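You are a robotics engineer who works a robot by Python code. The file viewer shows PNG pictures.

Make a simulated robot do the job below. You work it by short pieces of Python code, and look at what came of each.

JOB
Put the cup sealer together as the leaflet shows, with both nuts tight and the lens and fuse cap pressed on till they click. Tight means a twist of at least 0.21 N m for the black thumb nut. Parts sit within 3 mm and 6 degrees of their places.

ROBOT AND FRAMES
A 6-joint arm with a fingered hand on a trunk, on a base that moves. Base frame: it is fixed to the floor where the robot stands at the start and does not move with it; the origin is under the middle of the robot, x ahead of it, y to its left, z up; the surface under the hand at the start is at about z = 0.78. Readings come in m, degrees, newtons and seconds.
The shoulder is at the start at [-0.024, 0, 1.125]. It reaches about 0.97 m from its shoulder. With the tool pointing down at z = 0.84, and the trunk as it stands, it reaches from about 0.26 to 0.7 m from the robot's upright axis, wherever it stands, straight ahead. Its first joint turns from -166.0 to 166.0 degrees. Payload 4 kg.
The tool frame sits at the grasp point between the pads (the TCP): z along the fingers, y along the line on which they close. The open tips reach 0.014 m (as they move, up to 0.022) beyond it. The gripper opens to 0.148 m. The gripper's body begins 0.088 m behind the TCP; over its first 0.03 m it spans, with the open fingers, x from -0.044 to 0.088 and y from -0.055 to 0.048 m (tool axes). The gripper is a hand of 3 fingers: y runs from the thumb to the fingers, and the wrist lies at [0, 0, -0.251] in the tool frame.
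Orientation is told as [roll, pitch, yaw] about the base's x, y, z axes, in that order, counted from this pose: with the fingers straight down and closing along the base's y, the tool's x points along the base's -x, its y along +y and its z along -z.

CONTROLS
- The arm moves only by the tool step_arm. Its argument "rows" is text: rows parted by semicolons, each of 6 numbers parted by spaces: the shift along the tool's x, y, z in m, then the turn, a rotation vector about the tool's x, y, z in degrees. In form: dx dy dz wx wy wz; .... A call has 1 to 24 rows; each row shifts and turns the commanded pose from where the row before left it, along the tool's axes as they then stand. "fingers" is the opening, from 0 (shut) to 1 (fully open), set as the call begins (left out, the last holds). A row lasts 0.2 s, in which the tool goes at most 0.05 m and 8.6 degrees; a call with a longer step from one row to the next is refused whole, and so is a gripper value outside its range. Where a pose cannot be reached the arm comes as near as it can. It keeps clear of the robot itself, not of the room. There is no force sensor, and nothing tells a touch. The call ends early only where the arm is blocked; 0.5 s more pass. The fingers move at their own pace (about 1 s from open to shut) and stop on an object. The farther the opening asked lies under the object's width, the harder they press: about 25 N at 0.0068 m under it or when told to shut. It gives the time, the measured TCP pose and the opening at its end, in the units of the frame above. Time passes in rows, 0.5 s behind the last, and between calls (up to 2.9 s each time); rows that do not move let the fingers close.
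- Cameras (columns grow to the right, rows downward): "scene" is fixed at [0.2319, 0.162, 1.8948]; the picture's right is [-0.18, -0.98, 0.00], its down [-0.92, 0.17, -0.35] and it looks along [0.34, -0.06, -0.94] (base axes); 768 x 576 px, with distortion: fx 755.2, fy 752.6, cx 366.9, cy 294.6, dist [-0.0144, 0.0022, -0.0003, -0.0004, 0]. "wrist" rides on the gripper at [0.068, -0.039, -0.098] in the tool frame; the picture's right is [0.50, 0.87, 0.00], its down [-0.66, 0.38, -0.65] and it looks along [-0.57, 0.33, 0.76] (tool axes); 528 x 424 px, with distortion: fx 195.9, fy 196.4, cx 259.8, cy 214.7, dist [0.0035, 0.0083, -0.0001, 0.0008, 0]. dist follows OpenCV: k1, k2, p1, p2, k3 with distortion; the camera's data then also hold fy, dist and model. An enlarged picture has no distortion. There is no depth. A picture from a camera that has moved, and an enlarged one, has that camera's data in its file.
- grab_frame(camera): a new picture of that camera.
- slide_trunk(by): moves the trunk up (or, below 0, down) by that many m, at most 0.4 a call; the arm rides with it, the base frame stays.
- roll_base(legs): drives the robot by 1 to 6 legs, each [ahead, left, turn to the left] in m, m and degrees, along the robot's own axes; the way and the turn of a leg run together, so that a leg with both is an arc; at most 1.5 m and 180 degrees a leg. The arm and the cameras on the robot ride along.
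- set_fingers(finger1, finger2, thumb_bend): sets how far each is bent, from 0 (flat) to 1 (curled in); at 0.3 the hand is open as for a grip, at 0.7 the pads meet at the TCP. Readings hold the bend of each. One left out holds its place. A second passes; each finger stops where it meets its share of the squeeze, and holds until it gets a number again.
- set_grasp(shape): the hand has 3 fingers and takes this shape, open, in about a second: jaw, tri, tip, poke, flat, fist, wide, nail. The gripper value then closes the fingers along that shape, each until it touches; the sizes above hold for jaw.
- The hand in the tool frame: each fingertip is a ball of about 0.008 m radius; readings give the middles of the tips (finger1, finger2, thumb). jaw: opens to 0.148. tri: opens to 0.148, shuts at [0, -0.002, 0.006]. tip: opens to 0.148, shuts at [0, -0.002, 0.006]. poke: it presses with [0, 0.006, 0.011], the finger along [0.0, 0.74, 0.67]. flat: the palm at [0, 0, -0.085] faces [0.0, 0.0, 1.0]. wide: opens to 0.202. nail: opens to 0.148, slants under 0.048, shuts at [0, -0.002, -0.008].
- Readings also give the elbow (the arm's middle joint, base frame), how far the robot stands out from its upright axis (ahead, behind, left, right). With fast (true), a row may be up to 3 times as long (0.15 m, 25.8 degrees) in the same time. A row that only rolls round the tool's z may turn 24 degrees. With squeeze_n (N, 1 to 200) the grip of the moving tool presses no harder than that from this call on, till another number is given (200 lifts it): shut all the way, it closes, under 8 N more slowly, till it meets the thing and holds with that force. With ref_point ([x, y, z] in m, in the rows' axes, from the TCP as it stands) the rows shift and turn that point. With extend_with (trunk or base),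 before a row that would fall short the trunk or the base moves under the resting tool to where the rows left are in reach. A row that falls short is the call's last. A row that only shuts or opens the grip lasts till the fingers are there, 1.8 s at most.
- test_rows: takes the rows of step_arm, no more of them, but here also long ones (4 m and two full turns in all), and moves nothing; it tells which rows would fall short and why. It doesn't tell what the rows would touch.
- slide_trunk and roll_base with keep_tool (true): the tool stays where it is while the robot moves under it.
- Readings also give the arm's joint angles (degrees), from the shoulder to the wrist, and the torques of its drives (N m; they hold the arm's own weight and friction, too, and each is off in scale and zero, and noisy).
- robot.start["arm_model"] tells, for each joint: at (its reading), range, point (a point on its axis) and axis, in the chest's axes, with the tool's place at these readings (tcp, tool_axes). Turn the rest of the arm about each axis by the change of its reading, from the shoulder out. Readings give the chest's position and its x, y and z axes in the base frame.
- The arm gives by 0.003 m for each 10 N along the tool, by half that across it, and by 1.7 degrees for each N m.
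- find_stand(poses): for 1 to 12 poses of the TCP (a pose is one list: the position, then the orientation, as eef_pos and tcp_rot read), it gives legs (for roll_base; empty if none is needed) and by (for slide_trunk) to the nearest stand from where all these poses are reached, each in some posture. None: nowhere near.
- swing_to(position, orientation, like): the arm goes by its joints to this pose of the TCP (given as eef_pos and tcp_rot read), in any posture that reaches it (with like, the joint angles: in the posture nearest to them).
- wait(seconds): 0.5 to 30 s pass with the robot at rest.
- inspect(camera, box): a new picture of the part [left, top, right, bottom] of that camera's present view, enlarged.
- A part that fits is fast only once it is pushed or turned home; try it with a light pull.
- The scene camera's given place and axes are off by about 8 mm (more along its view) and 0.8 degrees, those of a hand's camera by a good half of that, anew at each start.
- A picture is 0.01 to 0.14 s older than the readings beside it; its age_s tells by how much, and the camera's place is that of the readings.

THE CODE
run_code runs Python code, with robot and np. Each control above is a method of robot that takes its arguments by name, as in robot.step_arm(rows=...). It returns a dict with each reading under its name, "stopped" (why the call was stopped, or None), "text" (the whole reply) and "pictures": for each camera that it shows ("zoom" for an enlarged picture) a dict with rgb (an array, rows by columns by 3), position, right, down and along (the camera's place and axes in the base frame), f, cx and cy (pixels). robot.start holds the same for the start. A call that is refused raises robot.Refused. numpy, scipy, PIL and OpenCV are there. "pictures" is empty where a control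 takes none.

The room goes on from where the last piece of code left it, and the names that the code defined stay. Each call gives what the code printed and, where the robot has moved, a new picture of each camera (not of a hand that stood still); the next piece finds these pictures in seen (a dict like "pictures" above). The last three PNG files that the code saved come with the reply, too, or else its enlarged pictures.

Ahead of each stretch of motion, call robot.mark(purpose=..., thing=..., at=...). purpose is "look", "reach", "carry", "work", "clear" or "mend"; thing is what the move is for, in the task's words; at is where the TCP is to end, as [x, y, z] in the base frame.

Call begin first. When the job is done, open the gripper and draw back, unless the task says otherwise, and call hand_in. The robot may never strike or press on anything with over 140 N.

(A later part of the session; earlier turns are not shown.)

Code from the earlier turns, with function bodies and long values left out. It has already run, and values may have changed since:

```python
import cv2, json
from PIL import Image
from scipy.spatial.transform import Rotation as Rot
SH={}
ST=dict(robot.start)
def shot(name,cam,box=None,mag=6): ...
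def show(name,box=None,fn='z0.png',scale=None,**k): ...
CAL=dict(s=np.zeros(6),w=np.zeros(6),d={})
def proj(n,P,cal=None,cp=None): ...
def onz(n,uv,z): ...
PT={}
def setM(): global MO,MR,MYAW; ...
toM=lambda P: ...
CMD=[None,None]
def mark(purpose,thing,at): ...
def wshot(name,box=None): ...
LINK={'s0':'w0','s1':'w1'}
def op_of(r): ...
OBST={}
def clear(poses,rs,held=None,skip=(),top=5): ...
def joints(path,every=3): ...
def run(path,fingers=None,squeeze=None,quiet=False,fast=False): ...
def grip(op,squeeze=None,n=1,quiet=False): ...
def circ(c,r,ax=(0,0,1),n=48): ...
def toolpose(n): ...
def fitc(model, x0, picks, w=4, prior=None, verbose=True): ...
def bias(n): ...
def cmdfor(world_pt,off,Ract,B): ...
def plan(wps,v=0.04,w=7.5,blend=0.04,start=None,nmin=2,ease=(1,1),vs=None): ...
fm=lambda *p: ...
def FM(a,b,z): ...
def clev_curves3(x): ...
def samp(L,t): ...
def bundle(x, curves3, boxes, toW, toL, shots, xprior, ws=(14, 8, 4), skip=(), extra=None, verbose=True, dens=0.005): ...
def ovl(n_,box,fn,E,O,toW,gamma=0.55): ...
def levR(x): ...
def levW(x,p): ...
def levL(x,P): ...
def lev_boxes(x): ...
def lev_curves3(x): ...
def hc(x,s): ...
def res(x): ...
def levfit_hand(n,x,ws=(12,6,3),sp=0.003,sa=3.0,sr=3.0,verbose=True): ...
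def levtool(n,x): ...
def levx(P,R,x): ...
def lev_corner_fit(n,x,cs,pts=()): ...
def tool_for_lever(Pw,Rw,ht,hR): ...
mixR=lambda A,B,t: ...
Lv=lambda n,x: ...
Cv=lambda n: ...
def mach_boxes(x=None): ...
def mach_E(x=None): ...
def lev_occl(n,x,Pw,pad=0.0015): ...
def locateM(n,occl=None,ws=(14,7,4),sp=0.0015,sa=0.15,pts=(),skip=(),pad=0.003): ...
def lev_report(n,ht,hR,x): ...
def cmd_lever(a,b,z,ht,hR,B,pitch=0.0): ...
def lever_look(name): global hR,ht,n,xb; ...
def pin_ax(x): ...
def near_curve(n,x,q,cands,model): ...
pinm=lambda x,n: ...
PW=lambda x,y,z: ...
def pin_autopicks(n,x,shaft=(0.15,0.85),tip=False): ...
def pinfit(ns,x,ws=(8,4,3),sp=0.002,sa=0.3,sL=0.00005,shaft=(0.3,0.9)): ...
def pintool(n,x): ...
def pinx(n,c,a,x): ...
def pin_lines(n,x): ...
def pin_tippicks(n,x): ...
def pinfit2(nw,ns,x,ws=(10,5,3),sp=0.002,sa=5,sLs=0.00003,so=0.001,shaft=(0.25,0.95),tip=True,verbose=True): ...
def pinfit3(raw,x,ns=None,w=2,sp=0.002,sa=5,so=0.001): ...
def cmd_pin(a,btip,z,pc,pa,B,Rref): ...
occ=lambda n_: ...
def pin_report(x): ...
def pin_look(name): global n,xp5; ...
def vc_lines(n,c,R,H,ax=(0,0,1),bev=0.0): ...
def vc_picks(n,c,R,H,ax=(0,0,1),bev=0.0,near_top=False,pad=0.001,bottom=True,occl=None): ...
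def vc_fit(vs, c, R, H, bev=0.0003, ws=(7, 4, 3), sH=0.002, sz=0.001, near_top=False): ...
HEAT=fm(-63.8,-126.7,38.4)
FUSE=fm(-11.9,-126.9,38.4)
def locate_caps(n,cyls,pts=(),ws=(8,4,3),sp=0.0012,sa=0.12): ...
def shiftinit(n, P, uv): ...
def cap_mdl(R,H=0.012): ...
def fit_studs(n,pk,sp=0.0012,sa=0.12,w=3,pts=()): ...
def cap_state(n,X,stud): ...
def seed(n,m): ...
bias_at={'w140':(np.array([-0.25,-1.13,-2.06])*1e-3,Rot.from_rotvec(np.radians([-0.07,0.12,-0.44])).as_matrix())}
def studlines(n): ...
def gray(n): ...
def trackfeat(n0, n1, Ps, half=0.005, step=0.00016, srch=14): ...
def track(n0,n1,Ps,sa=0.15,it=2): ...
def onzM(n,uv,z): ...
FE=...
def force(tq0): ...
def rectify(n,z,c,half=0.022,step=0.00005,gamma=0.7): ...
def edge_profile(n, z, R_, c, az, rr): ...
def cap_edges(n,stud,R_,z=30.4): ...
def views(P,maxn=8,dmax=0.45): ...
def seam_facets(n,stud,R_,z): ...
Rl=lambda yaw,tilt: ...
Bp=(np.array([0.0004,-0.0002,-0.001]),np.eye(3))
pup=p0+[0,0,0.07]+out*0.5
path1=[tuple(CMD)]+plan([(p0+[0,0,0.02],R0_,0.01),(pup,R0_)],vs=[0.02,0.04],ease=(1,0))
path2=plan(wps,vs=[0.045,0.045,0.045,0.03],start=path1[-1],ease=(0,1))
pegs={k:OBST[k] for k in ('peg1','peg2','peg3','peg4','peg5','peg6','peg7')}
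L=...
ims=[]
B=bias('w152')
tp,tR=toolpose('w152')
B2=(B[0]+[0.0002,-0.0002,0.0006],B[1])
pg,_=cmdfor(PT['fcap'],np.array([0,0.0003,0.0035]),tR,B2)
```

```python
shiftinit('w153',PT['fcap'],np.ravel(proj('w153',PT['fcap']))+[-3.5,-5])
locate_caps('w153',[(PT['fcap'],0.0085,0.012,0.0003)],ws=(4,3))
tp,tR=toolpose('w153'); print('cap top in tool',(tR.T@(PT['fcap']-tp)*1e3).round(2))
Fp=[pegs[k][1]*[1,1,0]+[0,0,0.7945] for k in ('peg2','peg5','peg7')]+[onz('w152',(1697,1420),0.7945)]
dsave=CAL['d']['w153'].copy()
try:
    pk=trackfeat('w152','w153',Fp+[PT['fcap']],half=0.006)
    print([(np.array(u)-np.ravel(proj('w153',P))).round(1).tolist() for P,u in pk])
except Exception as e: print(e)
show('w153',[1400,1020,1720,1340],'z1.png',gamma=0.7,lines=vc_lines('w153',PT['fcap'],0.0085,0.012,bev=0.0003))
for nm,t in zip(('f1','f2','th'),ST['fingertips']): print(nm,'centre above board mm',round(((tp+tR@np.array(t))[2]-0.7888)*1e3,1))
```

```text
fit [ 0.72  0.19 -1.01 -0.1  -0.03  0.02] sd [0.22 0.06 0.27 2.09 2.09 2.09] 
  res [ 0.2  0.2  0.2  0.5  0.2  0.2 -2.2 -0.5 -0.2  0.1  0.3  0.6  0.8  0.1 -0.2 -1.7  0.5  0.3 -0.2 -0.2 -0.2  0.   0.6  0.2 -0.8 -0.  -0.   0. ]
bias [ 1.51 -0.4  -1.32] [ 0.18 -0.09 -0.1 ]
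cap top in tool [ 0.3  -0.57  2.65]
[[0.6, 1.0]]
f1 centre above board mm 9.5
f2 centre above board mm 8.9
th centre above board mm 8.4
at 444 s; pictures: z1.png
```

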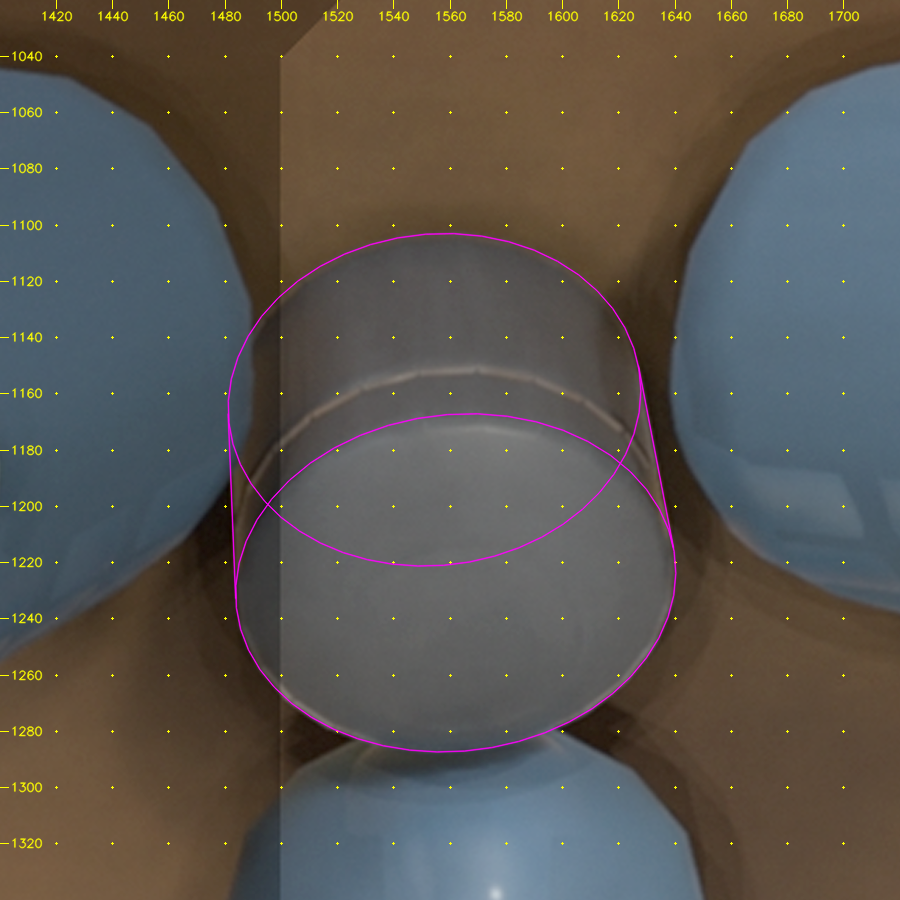

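```python
bias_at['w153']=bias('w153'); tRpick=toolpose('w153')[1]
grip(0,10)
wshot('w154',[200,140,330,260]); seed('w154','w153')
mark('carry','fuse cap',FUSE+[0,0,0.008])
run(plan([(CMD[0]+[0,0,0.035],CMD[1])],v=0.02,ease=(1,0)))
wshot('w155',[200,140,330,260]); CAL['d']['w155']=np.zeros(6)
mF=cap_mdl(0.0085)
zc=tRpick.T@[0,0,-1]; xF0=np.array([0.0003,-0.00057,0.00265,-zc[1],zc[0]]); print(np.degrees(xF0[3:]))
show('w154',[1400,1020,1720,1340],'z0.png',gamma=0.7,lines=mF(xF0,'w154'))
show('w155',[1400,1020,1720,1340],'z1.png',gamma=0.7,lines=mF(xF0,'w155'))
show('w155',[1400,1020,1720,1340],'z2.png',gamma=0.7)
```

```text
t=445.4 p=[0.5017 0.457  0.8045] rot=[4.7, 0.0, -25.1] gap=0.0164 bend=[0.68, 0.67, 0.65] stop=None
   err mm=[ 0.7 -0.5 -0.3] deg=[ 0.18 -0.08 -0.1 ]
   q=[-44.8, 56.0, 0.0, 73.5, -5.7, 40.8, -16.3] tq=[-1.84, -24.72, -0.54, -5.98, -0.08, -0.15, -0.2]
   tips=[[0.0108, 0.006, 0.0055], [-0.011, 0.0069, 0.0051], [-0.0003, -0.0144, 0.0053]] chest=[0.0271, -0.0001, 1.1285]
w154 mount as told [ 0.0697 -0.0391 -0.097 ] [ 0.08 -0.07 -0.04]
t=446.5 p=[0.5017 0.4566 0.8382] rot=[4.7, 0.0, -25.1] gap=0.0155 bend=[0.68, 0.67, 0.65] stop=None
   err mm=[ 0.7 -0.9 -1.6] deg=[ 0.18 -0.08 -0.1 ]
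   q=[-45.0, 52.5, 0.0, 74.4, -5.5, 43.5, -16.4] tq=[-2.12, -23.94, -0.22, -6.03, -0.04, -0.11, -0.15]
   tips=[[0.0108, 0.006, 0.0055], [-0.011, 0.0069, 0.0051], [-0.0003, -0.0144, 0.0053]] chest=[0.0272, -0.0001, 1.1285]
w155 mount as told [ 0.0686 -0.0396 -0.0983] [ 0.05 -0.03 -0.06]
[4.6905 0.0038]
at 446 s; pictures: scene, wrist, z0.png, z1.png, z2.png
```

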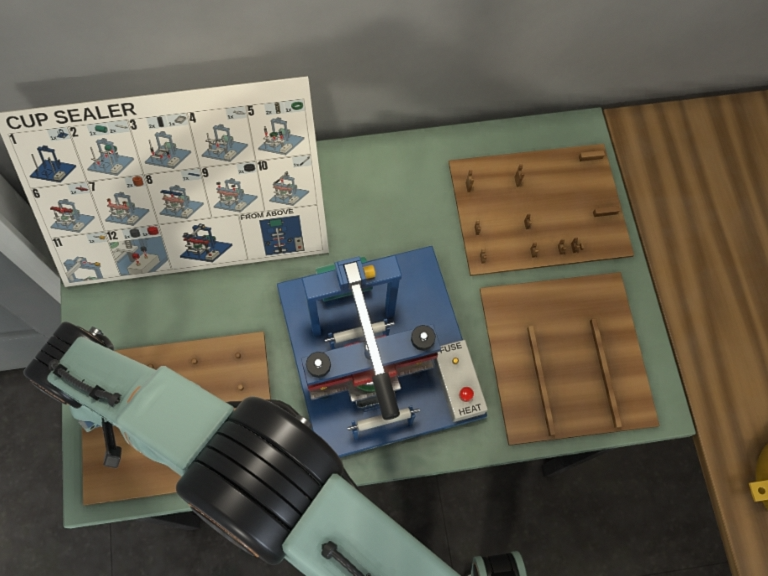

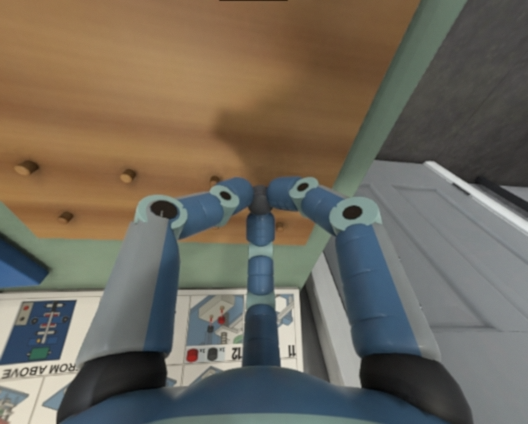

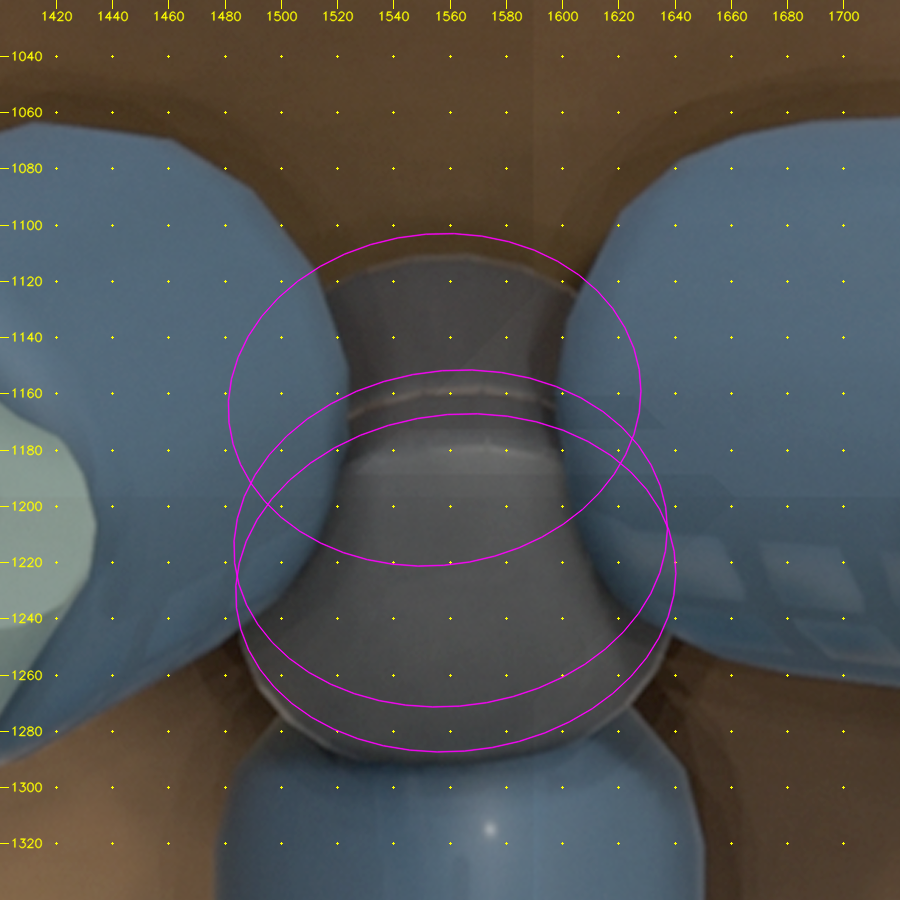

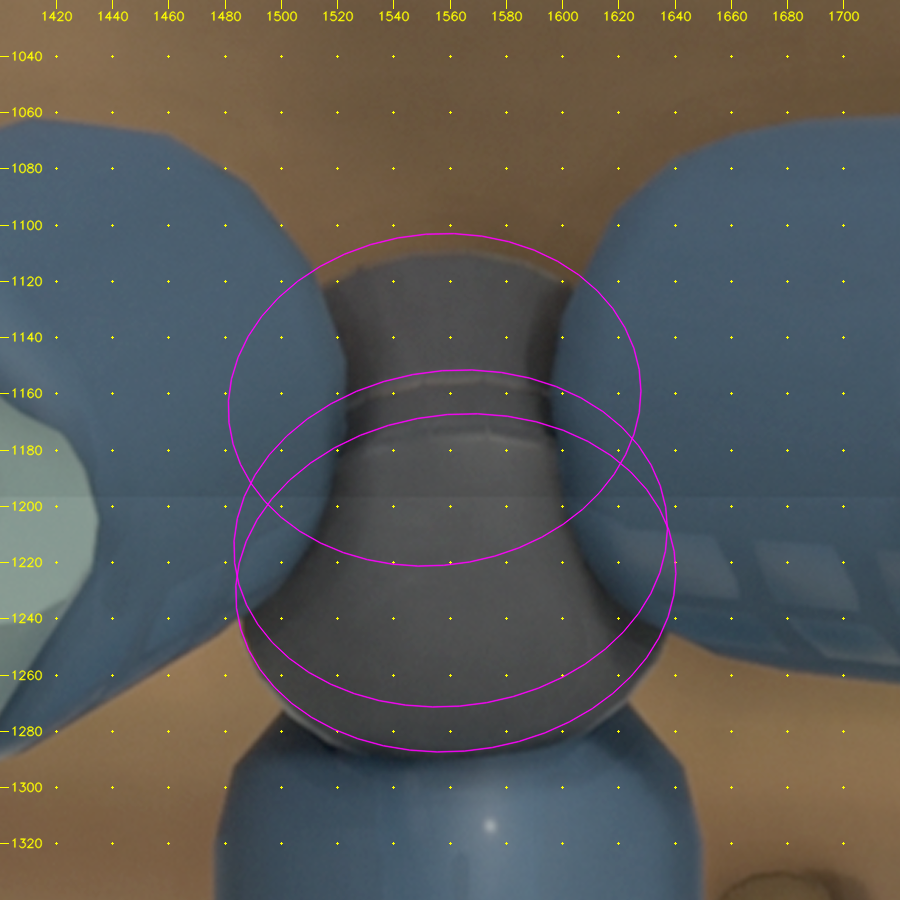

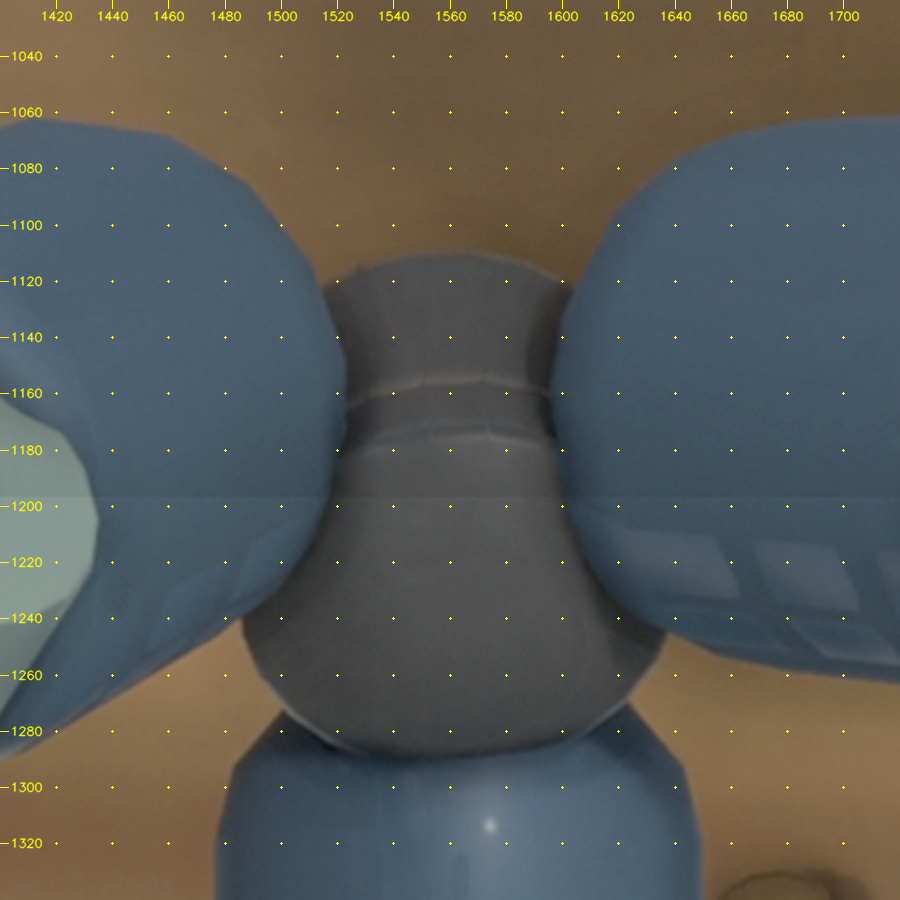

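```python
def cap_mdl2(R,H=0.012):
    def mdl(X,n):
        tp,tR=toolpose(n); c=tp+tR@X[:3]; ax=-(tR@Rot.from_rotvec([X[3],X[4],0]).as_matrix()[:,2])
        return [proj(n,circ(c-ax*H,R,ax)),proj(n,circ(c-ax*0.0003,R,ax)),proj(n,circ(c-ax*0.003,R,ax))]
    return mdl
pk=[('w155',0,q) for q in [(1518,1121),(1528,1116),(1545,1111),(1565,1109.5),(1585,1113.5),(1600,1120)]]+[('w155',1,q) for q in [(1486,1245),(1492,1260),(1503,1274),(1516,1283),(1610,1279.5),(1622,1269),(1631,1258),(1637,1246)]]+[('w155',2,q) for q in [(1527,1163),(1540,1158),(1552,1155.5),(1572,1154.5),(1592,1159)]]
xF=fitc(mF,xF0,pk,w=0,prior=lambda X:np.r_[(X[2]-0.0026)/0.0003,(X[3:]-xF0[3:])/np.radians(2.5)])
print((xF[:3]*1e3).round(2),np.degrees(xF[3:]).round(2))
show('w155',[1400,1020,1720,1340],'z1.png',gamma=0.7,lines=mF(xF,'w155'))
OBST_f=OBST.pop('fcap')
Rf=Rl(4.7,8.5)
Bf=(np.array([-0.0005,-0.0015,-0.0017]),np.eye(3))
mouth=lambda X: X[:3]+Rot.from_rotvec([X[3],X[4],0]).as_matrix()[:,2]*0.012
pf,_=cmdfor(FUSE+[0,0,0.011],mouth(xF),Rf,Bf)
p0=CMD[0].copy(); R0_=CMD[1].copy(); axf=-Rf[:,2]; ob=-MR[:,1]
wps=[(np.array([0.485,0.36,0.98]),mixR(R0_,Rf,0.2),0.08),(fm(-25,110,255),mixR(R0_,Rf,0.55),0.06),(fm(-22,-150,255),Rf,0.07),(pf+ob*0.024+[0,0,0.11],Rf,0.05),(pf+ob*0.005+[0,0,0.03],Rf,0.02),(pf,Rf)]
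path=plan(wps,vs=[0.045,0.045,0.045,0.04,0.03,0.02],ease=(1,1))
heldF=np.array([[0,0,0.0085,0.010]])
joints(path); clear(path,0.015,held=heldF,skip=('box',),top=8)
print(np.array([toM(p)*1e3 for p,_ in path]).round(0).tolist())
for i in range(len(path)-8,len(path)): print(i,end=' '); clear([path[i]],0.015,held=heldF,skip=('box',),top=3)
```

```text
fit [ -0.14  -0.22   2.63  44.07 -36.44] sd [ 0.16  0.1   0.22 16.   11.5 ] 
  res [-0.7 -0.3 -0.   0.5  0.2  0.2 -0.1 -0.1  0.3  0.2  0.5 -0.3 -0.4 -0.5 -0.5  0.   0.1  0.6 -0.1  0.1 -0.9 -0.8]
[-0.14 -0.22  2.63] [ 2.53 -2.09]
21 rows; q end [   9.   28.  119.   20.   29. -121.] min [ -45.    4.   77.   -5.   29. -121.] max [ 13.  49. 119.  20.  54. -18.] maxstep [ 7.  6.  5.  2.  5. 10.] err 0.0
clear: [('bar', np.float64(5.3), 'body', 20), ('nutRm', np.float64(7.0), 'body', 20), ('headW', np.float64(13.1), 'f20', 20), ('postR', np.float64(18.0), 'body', 20), ('plateW', np.float64(19.1), 'f22', 20), ('spcRm', np.float64(19.8), 'body', 20), ('lensM', np.float64(23.4), 'f12', 20), ('sprRm', np.float64(27.4), 'f21', 20)]
[[45.0, 344.0, 56.0], [40.0, 322.0, 89.0], [33.0, 297.0, 125.0], [26.0, 269.0, 157.0], [16.0, 237.0, 186.0], [5.0, 202.0, 209.0], [-7.0, 164.0, 228.0], [-18.0, 124.0, 244.0], [-23.0, 82.0, 253.0], [-24.0, 38.0, 255.0], [-24.0, -6.0, 255.0], [-23.0, -50.0, 255.0], [-23.0, -94.0, 255.0], [-21.0, -134.0, 244.0], [-16.0, -150.0, 210.0], [-13.0, -148.0, 174.0], [-12.0, -143.0, 142.0], [-12.0, -136.0, 114.0], [-12.0, -131.0, 89.0], [-12.0, -128.0, 73.0], [-12.0, -127.0, 66.0]]
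13 clear: [('nutRm', np.float64(71.2), 'f22', 0), ('postR', np.float64(74.0), 'f22', 0), ('bar', np.float64(80.1), 'held', 0)]
14 clear: [('nutRm', np.float64(57.6), 'f22', 0), ('bar', np.float64(63.3), 'f22', 0), ('postR', np.float64(64.7), 'f22', 0)]
15 clear: [('bar', np.float64(42.1), 'f22', 0), ('nutRm', np.float64(42.7), 'f22', 0), ('postR', np.float64(52.8), 'f22', 0)]
16 clear: [('bar', np.float64(30.0), 'f21', 0), ('nutRm', np.float64(35.8), 'f21', 0), ('headW', np.float64(37.4), 'f22', 0)]
17 clear: [('bar', np.float64(21.8), 'f21', 0), ('headW', np.float64(23.6), 'f21', 0), ('nutRm', np.float64(31.1), 'f21', 0)]
18 clear: [('headW', np.float64(16.5), 'f21', 0), ('nutRm', np.float64(17.7), 'body', 0), ('bar', np.float64(18.6), 'f20', 0)]
19 clear: [('nutRm', np.float64(8.4), 'body', 0), ('bar', np.float64(11.4), 'body', 0), ('headW', np.float64(13.9), 'f21', 0)]
20 clear: [('bar', np.float64(5.3), 'body', 0), ('nutRm', np.float64(7.0), 'body', 0), ('headW', np.float64(13.1), 'f20', 0)]
at 446 s; pictures: z1.png
```

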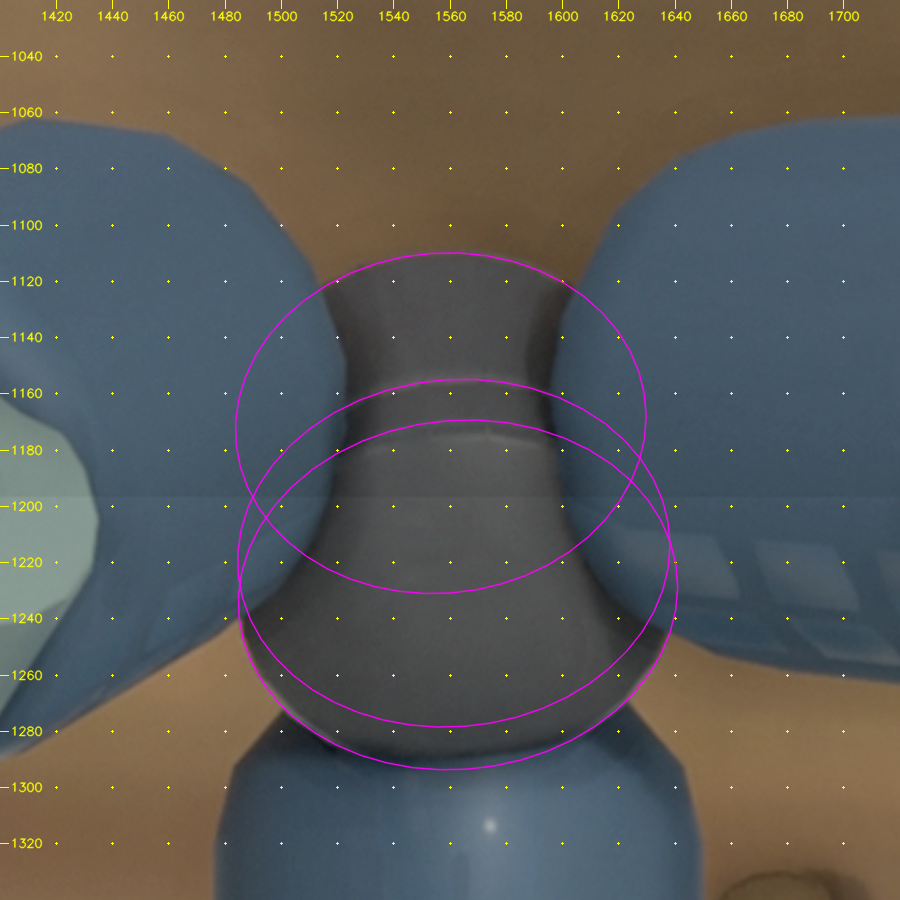

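```python
run(path)
wshot('w156')
CAL['d']['w156']=np.r_[CMD[0]+Bf[0]-SH['w156']['tp'],np.zeros(3)]
L=vc_lines('w156',FUSE,0.0045,0.008,bev=0.0012)+vc_lines('w156',HEAT+[0,0,0.004],0.010,0.012,bev=0.0003)
show('w156',None,'z0.png',gamma=0.8,lines=L)
show('w156',[1400,980,1720,1300],'z1.png',gamma=0.7,lines=L+mF(xF,'w156'))
show('w156',[1400,980,1720,1300],'z2.png',gamma=0.7)
```

```text
t=451.0 p=[ 0.4812 -0.0297  0.8653] rot=[8.4, -0.1, 4.8] gap=0.0148 bend=[0.68, 0.67, 0.66] stop=None
   err mm=[ 0.2 -1.4 -0.4] deg=[-0.09 -0.11  0.1 ]
   q=[8.9, 27.9, 0.0, 119.1, 19.8, 28.8, -121.1] tq=[0.69, -17.84, -0.4, -3.78, 0.0, -0.13, -0.24]
   tips=[[0.0108, 0.006, 0.0055], [-0.0127, 0.006, 0.0046], [-0.0003, -0.0144, 0.0053]] chest=[0.0272, -0.0001, 1.1285]
w156 mount as told [ 0.0696 -0.0386 -0.0973] [-0.08 -0.02  0.16]
at 451 s; pictures: scene, wrist, z0.png, z1.png, z2.png
```

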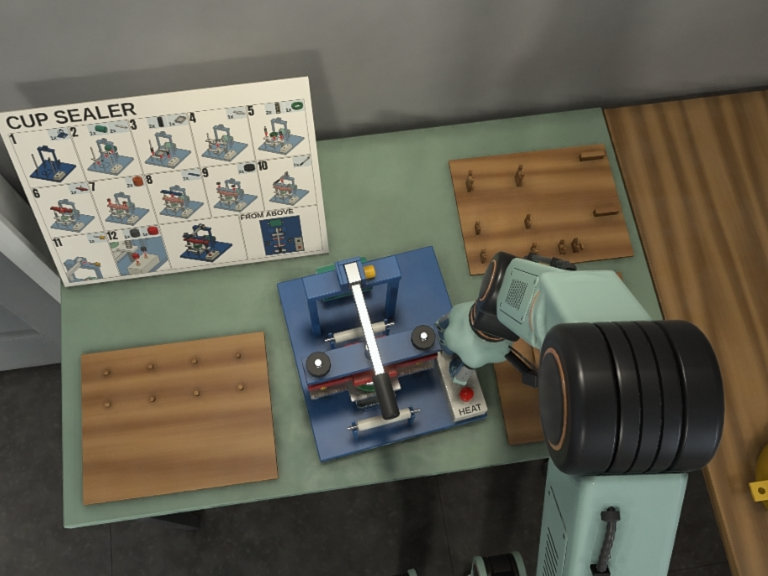

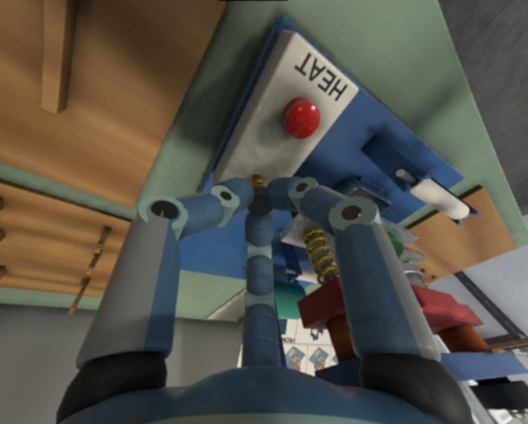

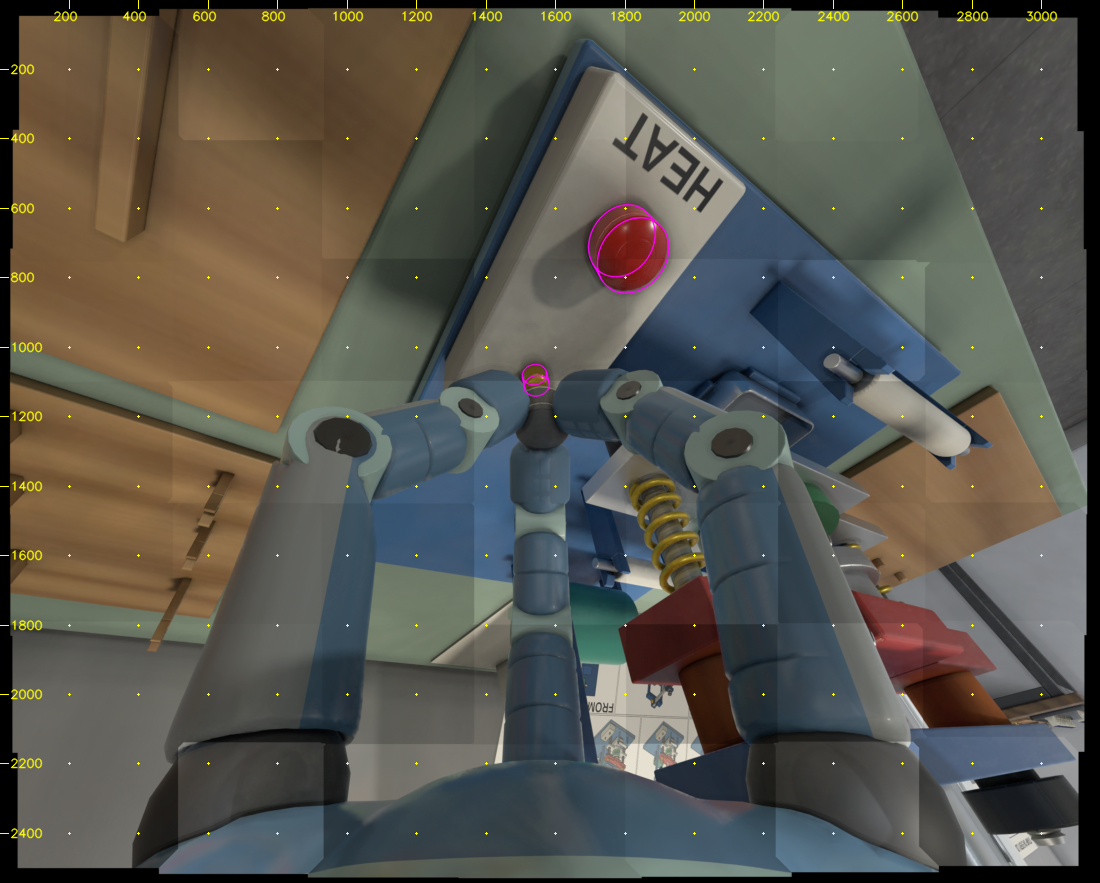

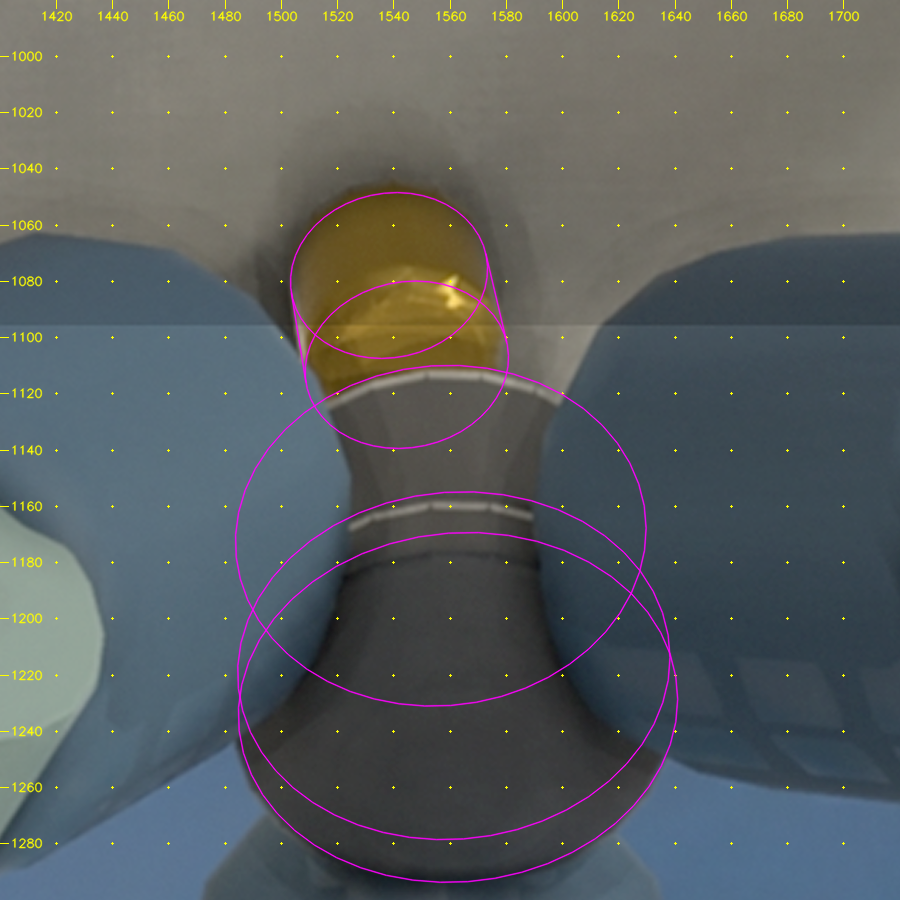

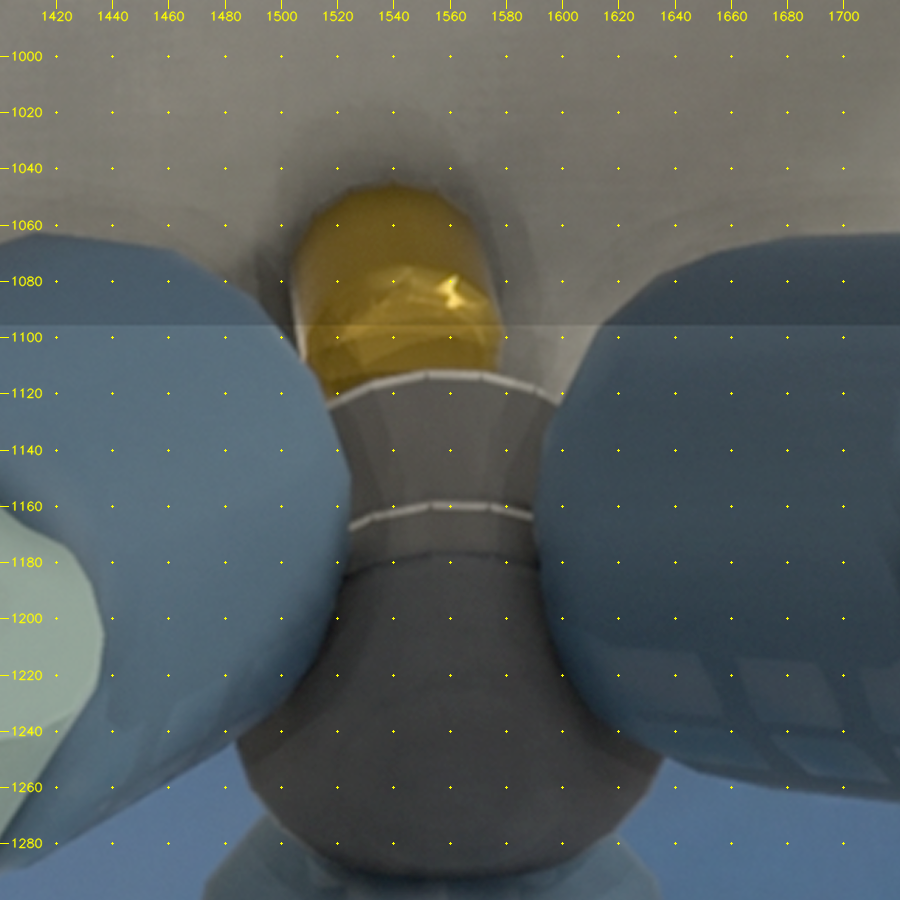

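```python
LENS=HEAT+[0,0,0.004]-MR[:,0]*0.00015
studs=[(LENS,0.010,0.012,0.0003),(FUSE,0.0045,0.008,0.0012)]
shiftinit('w156',FUSE,np.ravel(proj('w156',FUSE))+[-1,-3.5])
Lh=vc_lines('w156',FUSE,0.0045,0.008,bev=0.0012); il=2 if Lh[2][0][0]<Lh[3][0][0] else 3
pk=[(4,q) for q in [(1506,1066),(1513,1055),(1525,1047.5),(1540,1045),(1556,1048.5),(1567,1057)]]+[(4+il,(1504,1085)),(4+il,(1506.5,1102)),(9-il,(1574,1078)),(9-il,(1578,1095))]
ft=trackfeat('w140','w156',FE[:6]); print(len(ft),[(np.array(u)-np.ravel(proj('w156',P))).round(1).tolist() for P,u in ft])
fit_studs('w156',pk,w=0,pts=ft,sp=0.002,sa=0.15); bias_at['w156']=bias('w156')
pk=[('w156',0,q) for q in [(1520,1122),(1532,1115.5),(1552,1111.5),(1572,1112),(1590,1117),(1598,1121.5)]]+[('w156',1,q) for q in [(1485,1247),(1490,1262),(1500,1275),(1512,1285),(1608,1284),(1620,1274),(1629,1263),(1635,1251)]]+[('w156',2,q) for q in [(1527,1166.5),(1540,1162),(1553,1159.7),(1574,1160.5),(1588,1163.5)]]
xF2=fitc(mF,xF,pk,w=0,prior=lambda X:np.r_[(X[2]-0.0024)/0.0003,(X[3:]-xF[3:])/np.radians(2.5)])
print((xF2[:3]*1e3).round(2),np.degrees(xF2[3:]).round(2))
eF=cap_state('w156',xF2,FUSE)
show('w156',[1400,980,1720,1300],'z1.png',gamma=0.7,lines=studlines('w156')+mF(xF2,'w156'))
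show('w156',[1660,560,1960,860],'z2.png',gamma=0.7,lines=studlines('w156'))
shot('s156','scene',[400,280,540,440]); LINK['s156']='w156'
tp,tR=toolpose('w156')
show('s156',[2400,1700,3100,2500],'z0.png',gamma=0.8,lines=[proj('s156',circ(tp+tR@[0,0,z],0.048,tR[:,2])) for z in (-0.1,-0.125)])
```

```text
6 [[-7.8, 5.5], [-8.1, 4.5], [-8.2, 3.9], [-8.4, 3.3], [-8.3, 2.8], [-8.4, 2.6]]
fit [-0.97 -0.32  0.1  -0.3   1.93 -5.09] sd [0.1  0.11 0.14 2.55 2.51 1.39] 
  res [-1.1 -0.1  0.1 -0.2 -0.1  0.1 -0.4 -0.1  0.1  0.2  0.1  0.4  0.2  0.4  0.2  0.2  0.2  0.   0.  -0.2  0.1 -0.4 -0.5 -0.2  0.1 -0.1  0.7 -1.9]
bias [-0.74 -1.74 -0.34] [-0.11  0.   -0.19]
fit [-0.42 -0.25  2.21 46.73 -2.4 ] sd [ 0.16  0.11  0.24 16.74 12.82] 
  res [-0.9  0.6  0.7  0.9  0.6 -0.1 -0.9 -0.1  0.3  1.1  1.4  0.4 -0.4 -0.8 -0.2  0.3  0.4 -0.3 -0.7 -0.6  0.1  0.8]
[-0.42 -0.25  2.21] [ 2.68 -0.14]
cap mouth - stud top (M, mm) [-0.38 -0.37 12.76] top z 63.1 tilt [-0.14 -5.7 ]
at 451 s; pictures: z1.png, z2.png, z0.png
```

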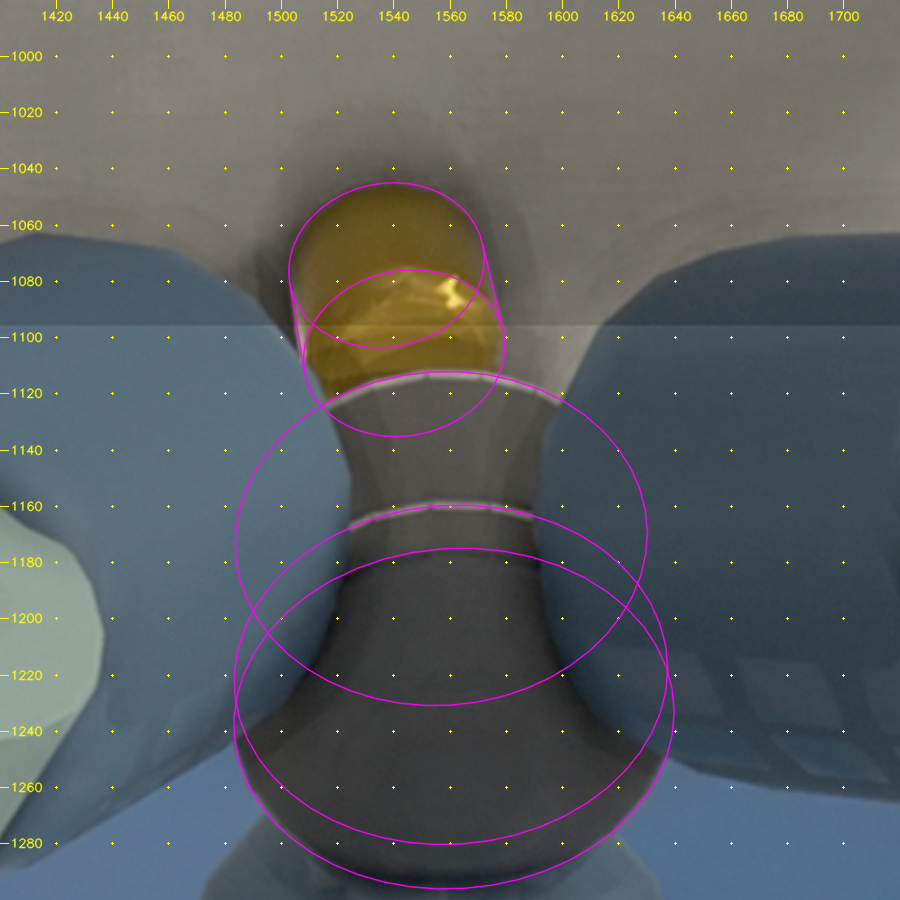

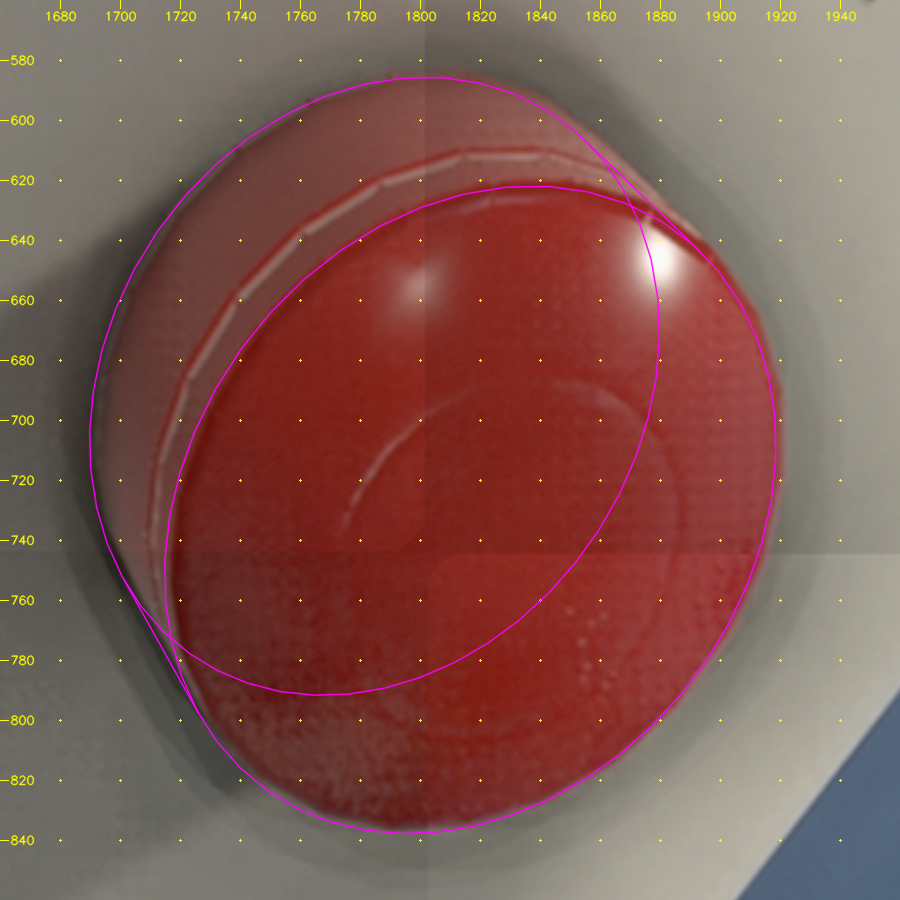

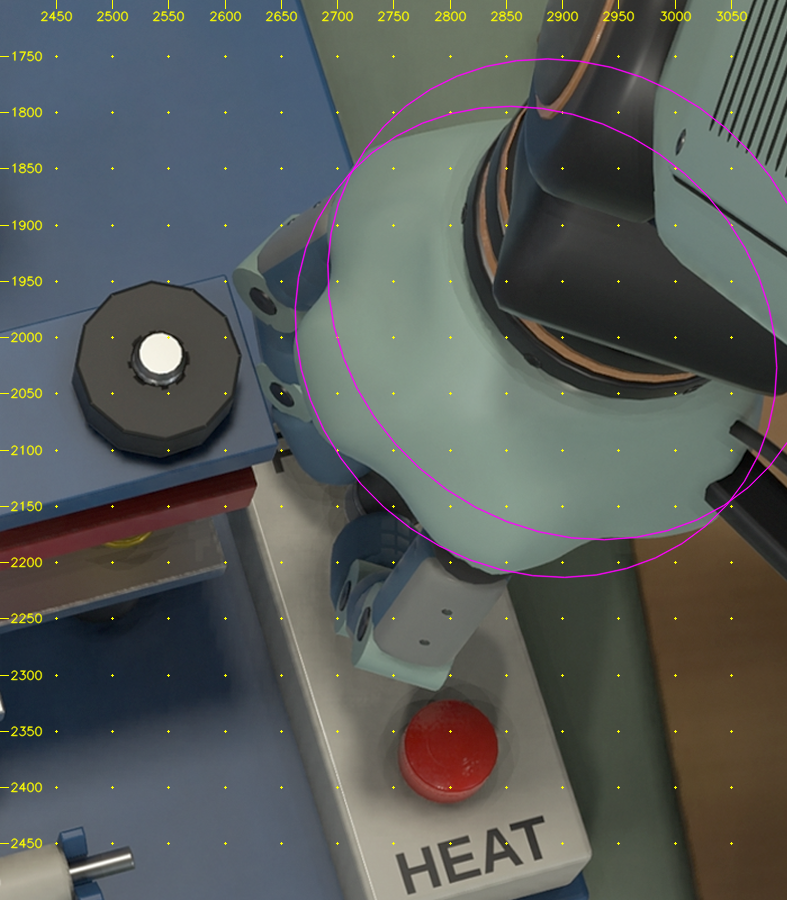

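```python
FE2=[onzM('w156',q,30.4) for q in [(1800,420),(1850,400),(1900,460),(1950,500),(2000,530),(2050,560)]]+[onzM('w156',q,0) for q in [(1690,115),(2760,1075)]]+[LENS+[0,0,0.0]]*0
p1=CMD[0]-eF+[0,0,0.0025]
run(plan([(p1,CMD[1])],v=0.005))
tq3=np.array(ST['joint torques'])
wshot('w157'); seed('w157','w156')
FE2+=[onz('w156',(330,690),0.80),onz('w156',(405,695),0.80)][:0]
pk=track('w156','w157',FE2,sa=0.1)
eF=cap_state('w157',xF2,FUSE)
show('w157',[1400,980,1720,1300],'z1.png',gamma=0.7,lines=studlines('w157')+mF(xF2,'w157'))
show('w157',[1400,980,1720,1300],'z2.png',gamma=0.7)
```

```text
t=452.3 p=[ 0.4795 -0.0283  0.8547] rot=[8.5, -0.1, 4.5] gap=0.0147 bend=[0.68, 0.67, 0.66] stop=None
   err mm=[-1.8 -0.4 -0.8] deg=[ 0.01 -0.1  -0.2 ]
   q=[8.8, 29.2, 0.0, 119.2, 20.8, 27.4, -122.0] tq=[0.82, -17.94, -0.41, -3.6, -0.08, -0.1, -0.23]
   tips=[[0.0108, 0.006, 0.0055], [-0.0127, 0.006, 0.0046], [-0.0003, -0.0144, 0.0053]] chest=[0.0272, -0.0001, 1.1285]
w157 mount as told [ 0.0687 -0.0382 -0.0981] [ 0.03 -0.08 -0.02]
w157 6 feats rms px 0.04 sd mm [0.05 0.13 0.27] bias [-1.59 -0.85 -0.51] [-0.11  0.   -0.23]
cap mouth - stud top (M, mm) [-0.78  0.95  2.33] top z 52.67 tilt [-0.15 -5.7 ]
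at 452 s; pictures: scene, wrist, z1.png, z2.png
```

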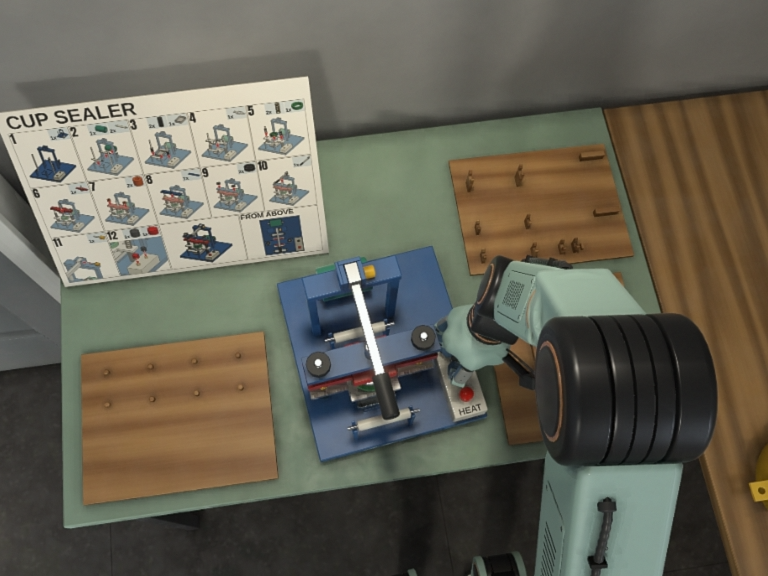

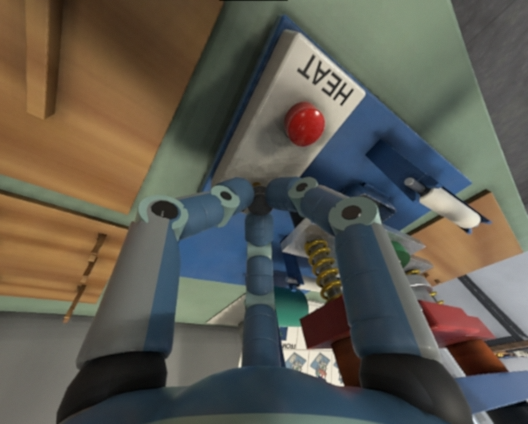

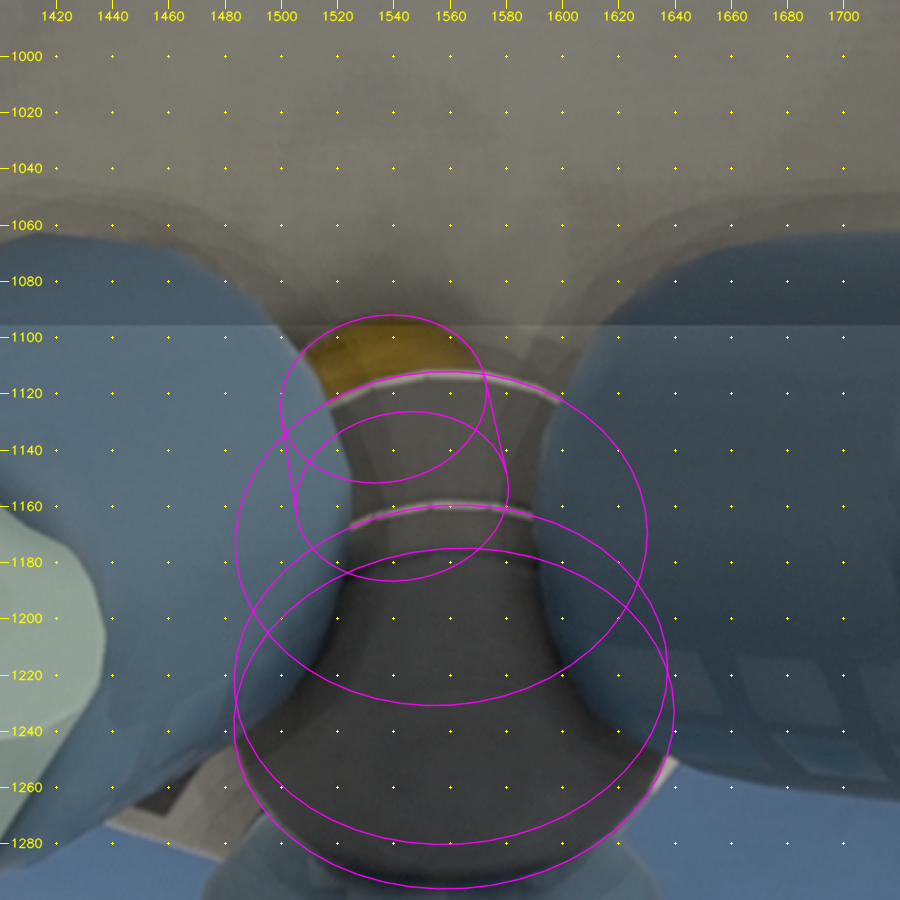

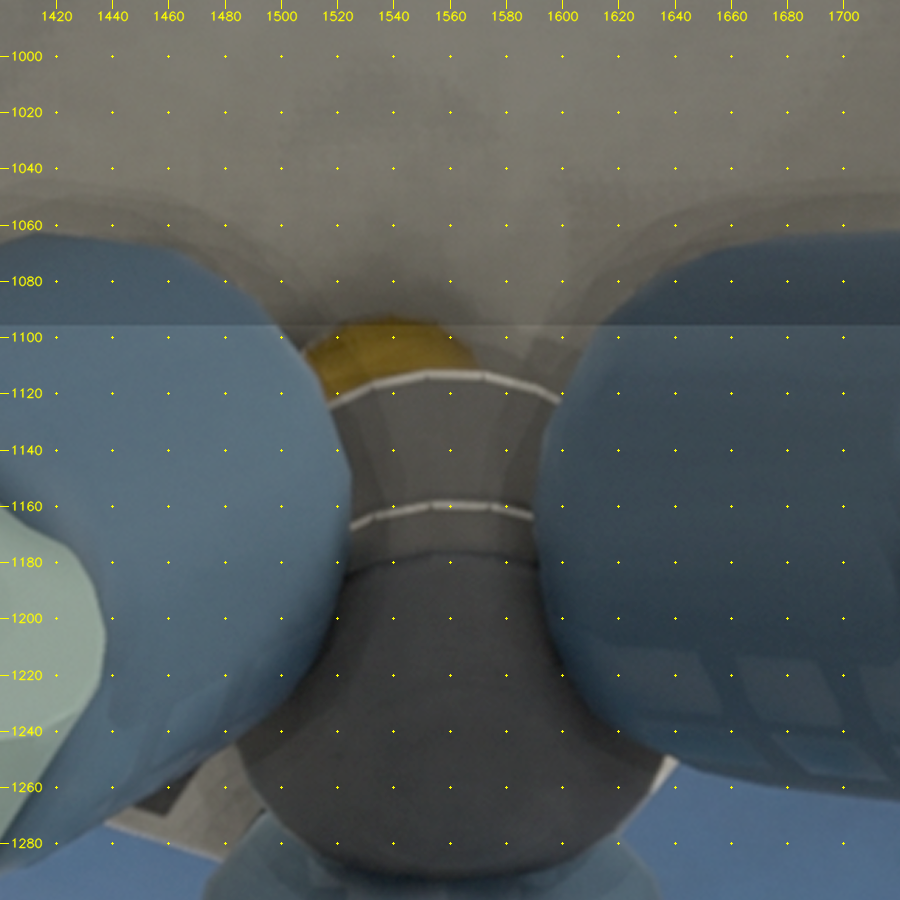

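```python
pa=CMD[0]+MR[:,0]*0.00075+MR[:,1]*-0.0009+[0,0,-0.0008]; pb=pa+[0,0,-0.0062]
run(plan([(pa,CMD[1],0.0008),(pb,CMD[1])],v=0.002)); force(tq3)
wshot('w158'); seed('w158','w157'); track('w156','w158',FE2,sa=0.1)
eF=cap_state('w158',xF2,FUSE)
tp,tR=toolpose('w158'); clear([(tp,tR)],0.015,skip=('box',),top=3)
show('w158',[1400,1000,1720,1320],'z1.png',gamma=0.7,lines=studlines('w158')+mF(xF2,'w158'))
show('w158',[1400,1000,1720,1320],'z2.png',gamma=0.7)
```

```text
t=453.8 p=[ 0.4824 -0.0282  0.8462] rot=[8.5, -0.1, 4.5] gap=0.0152 bend=[0.68, 0.67, 0.66] stop=None
   err mm=[ 0.3  0.5 -2.3] deg=[ 0.01 -0.1  -0.2 ]
   q=[8.8, 30.4, 0.0, 118.9, 21.3, 26.6, -122.7] tq=[0.75, -17.54, -0.45, -3.76, 0.04, -0.05, -0.27]
   tips=[[0.0108, 0.006, 0.0055], [-0.0127, 0.006, 0.0046], [-0.0003, -0.0144, 0.0053]] chest=[0.0271, -0.0002, 1.1285]
dtq [-0.07  0.4  -0.16  0.12  0.05 -0.04] force on hand (M, N) [-0.4 -0.7  0.5]
w158 mount as told [ 0.0704 -0.0398 -0.0975] [ 0.07 -0.07 -0.18]
w158 7 feats rms px 0.04 sd mm [0.04 0.1  0.26] bias [-1.72 -1.11 -1.28] [-0.11 -0.   -0.22]
cap mouth - stud top (M, mm) [-0.19 -0.19 -5.44] top z 44.9 tilt [-0.15 -5.71]
clear: [('bar', np.float64(2.9), 'body', 0), ('nutRm', np.float64(10.0), 'body', 0), ('spcRm', np.float64(11.8), 'body', 0)]
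at 454 s; pictures: scene, wrist, z1.png, z2.png
```

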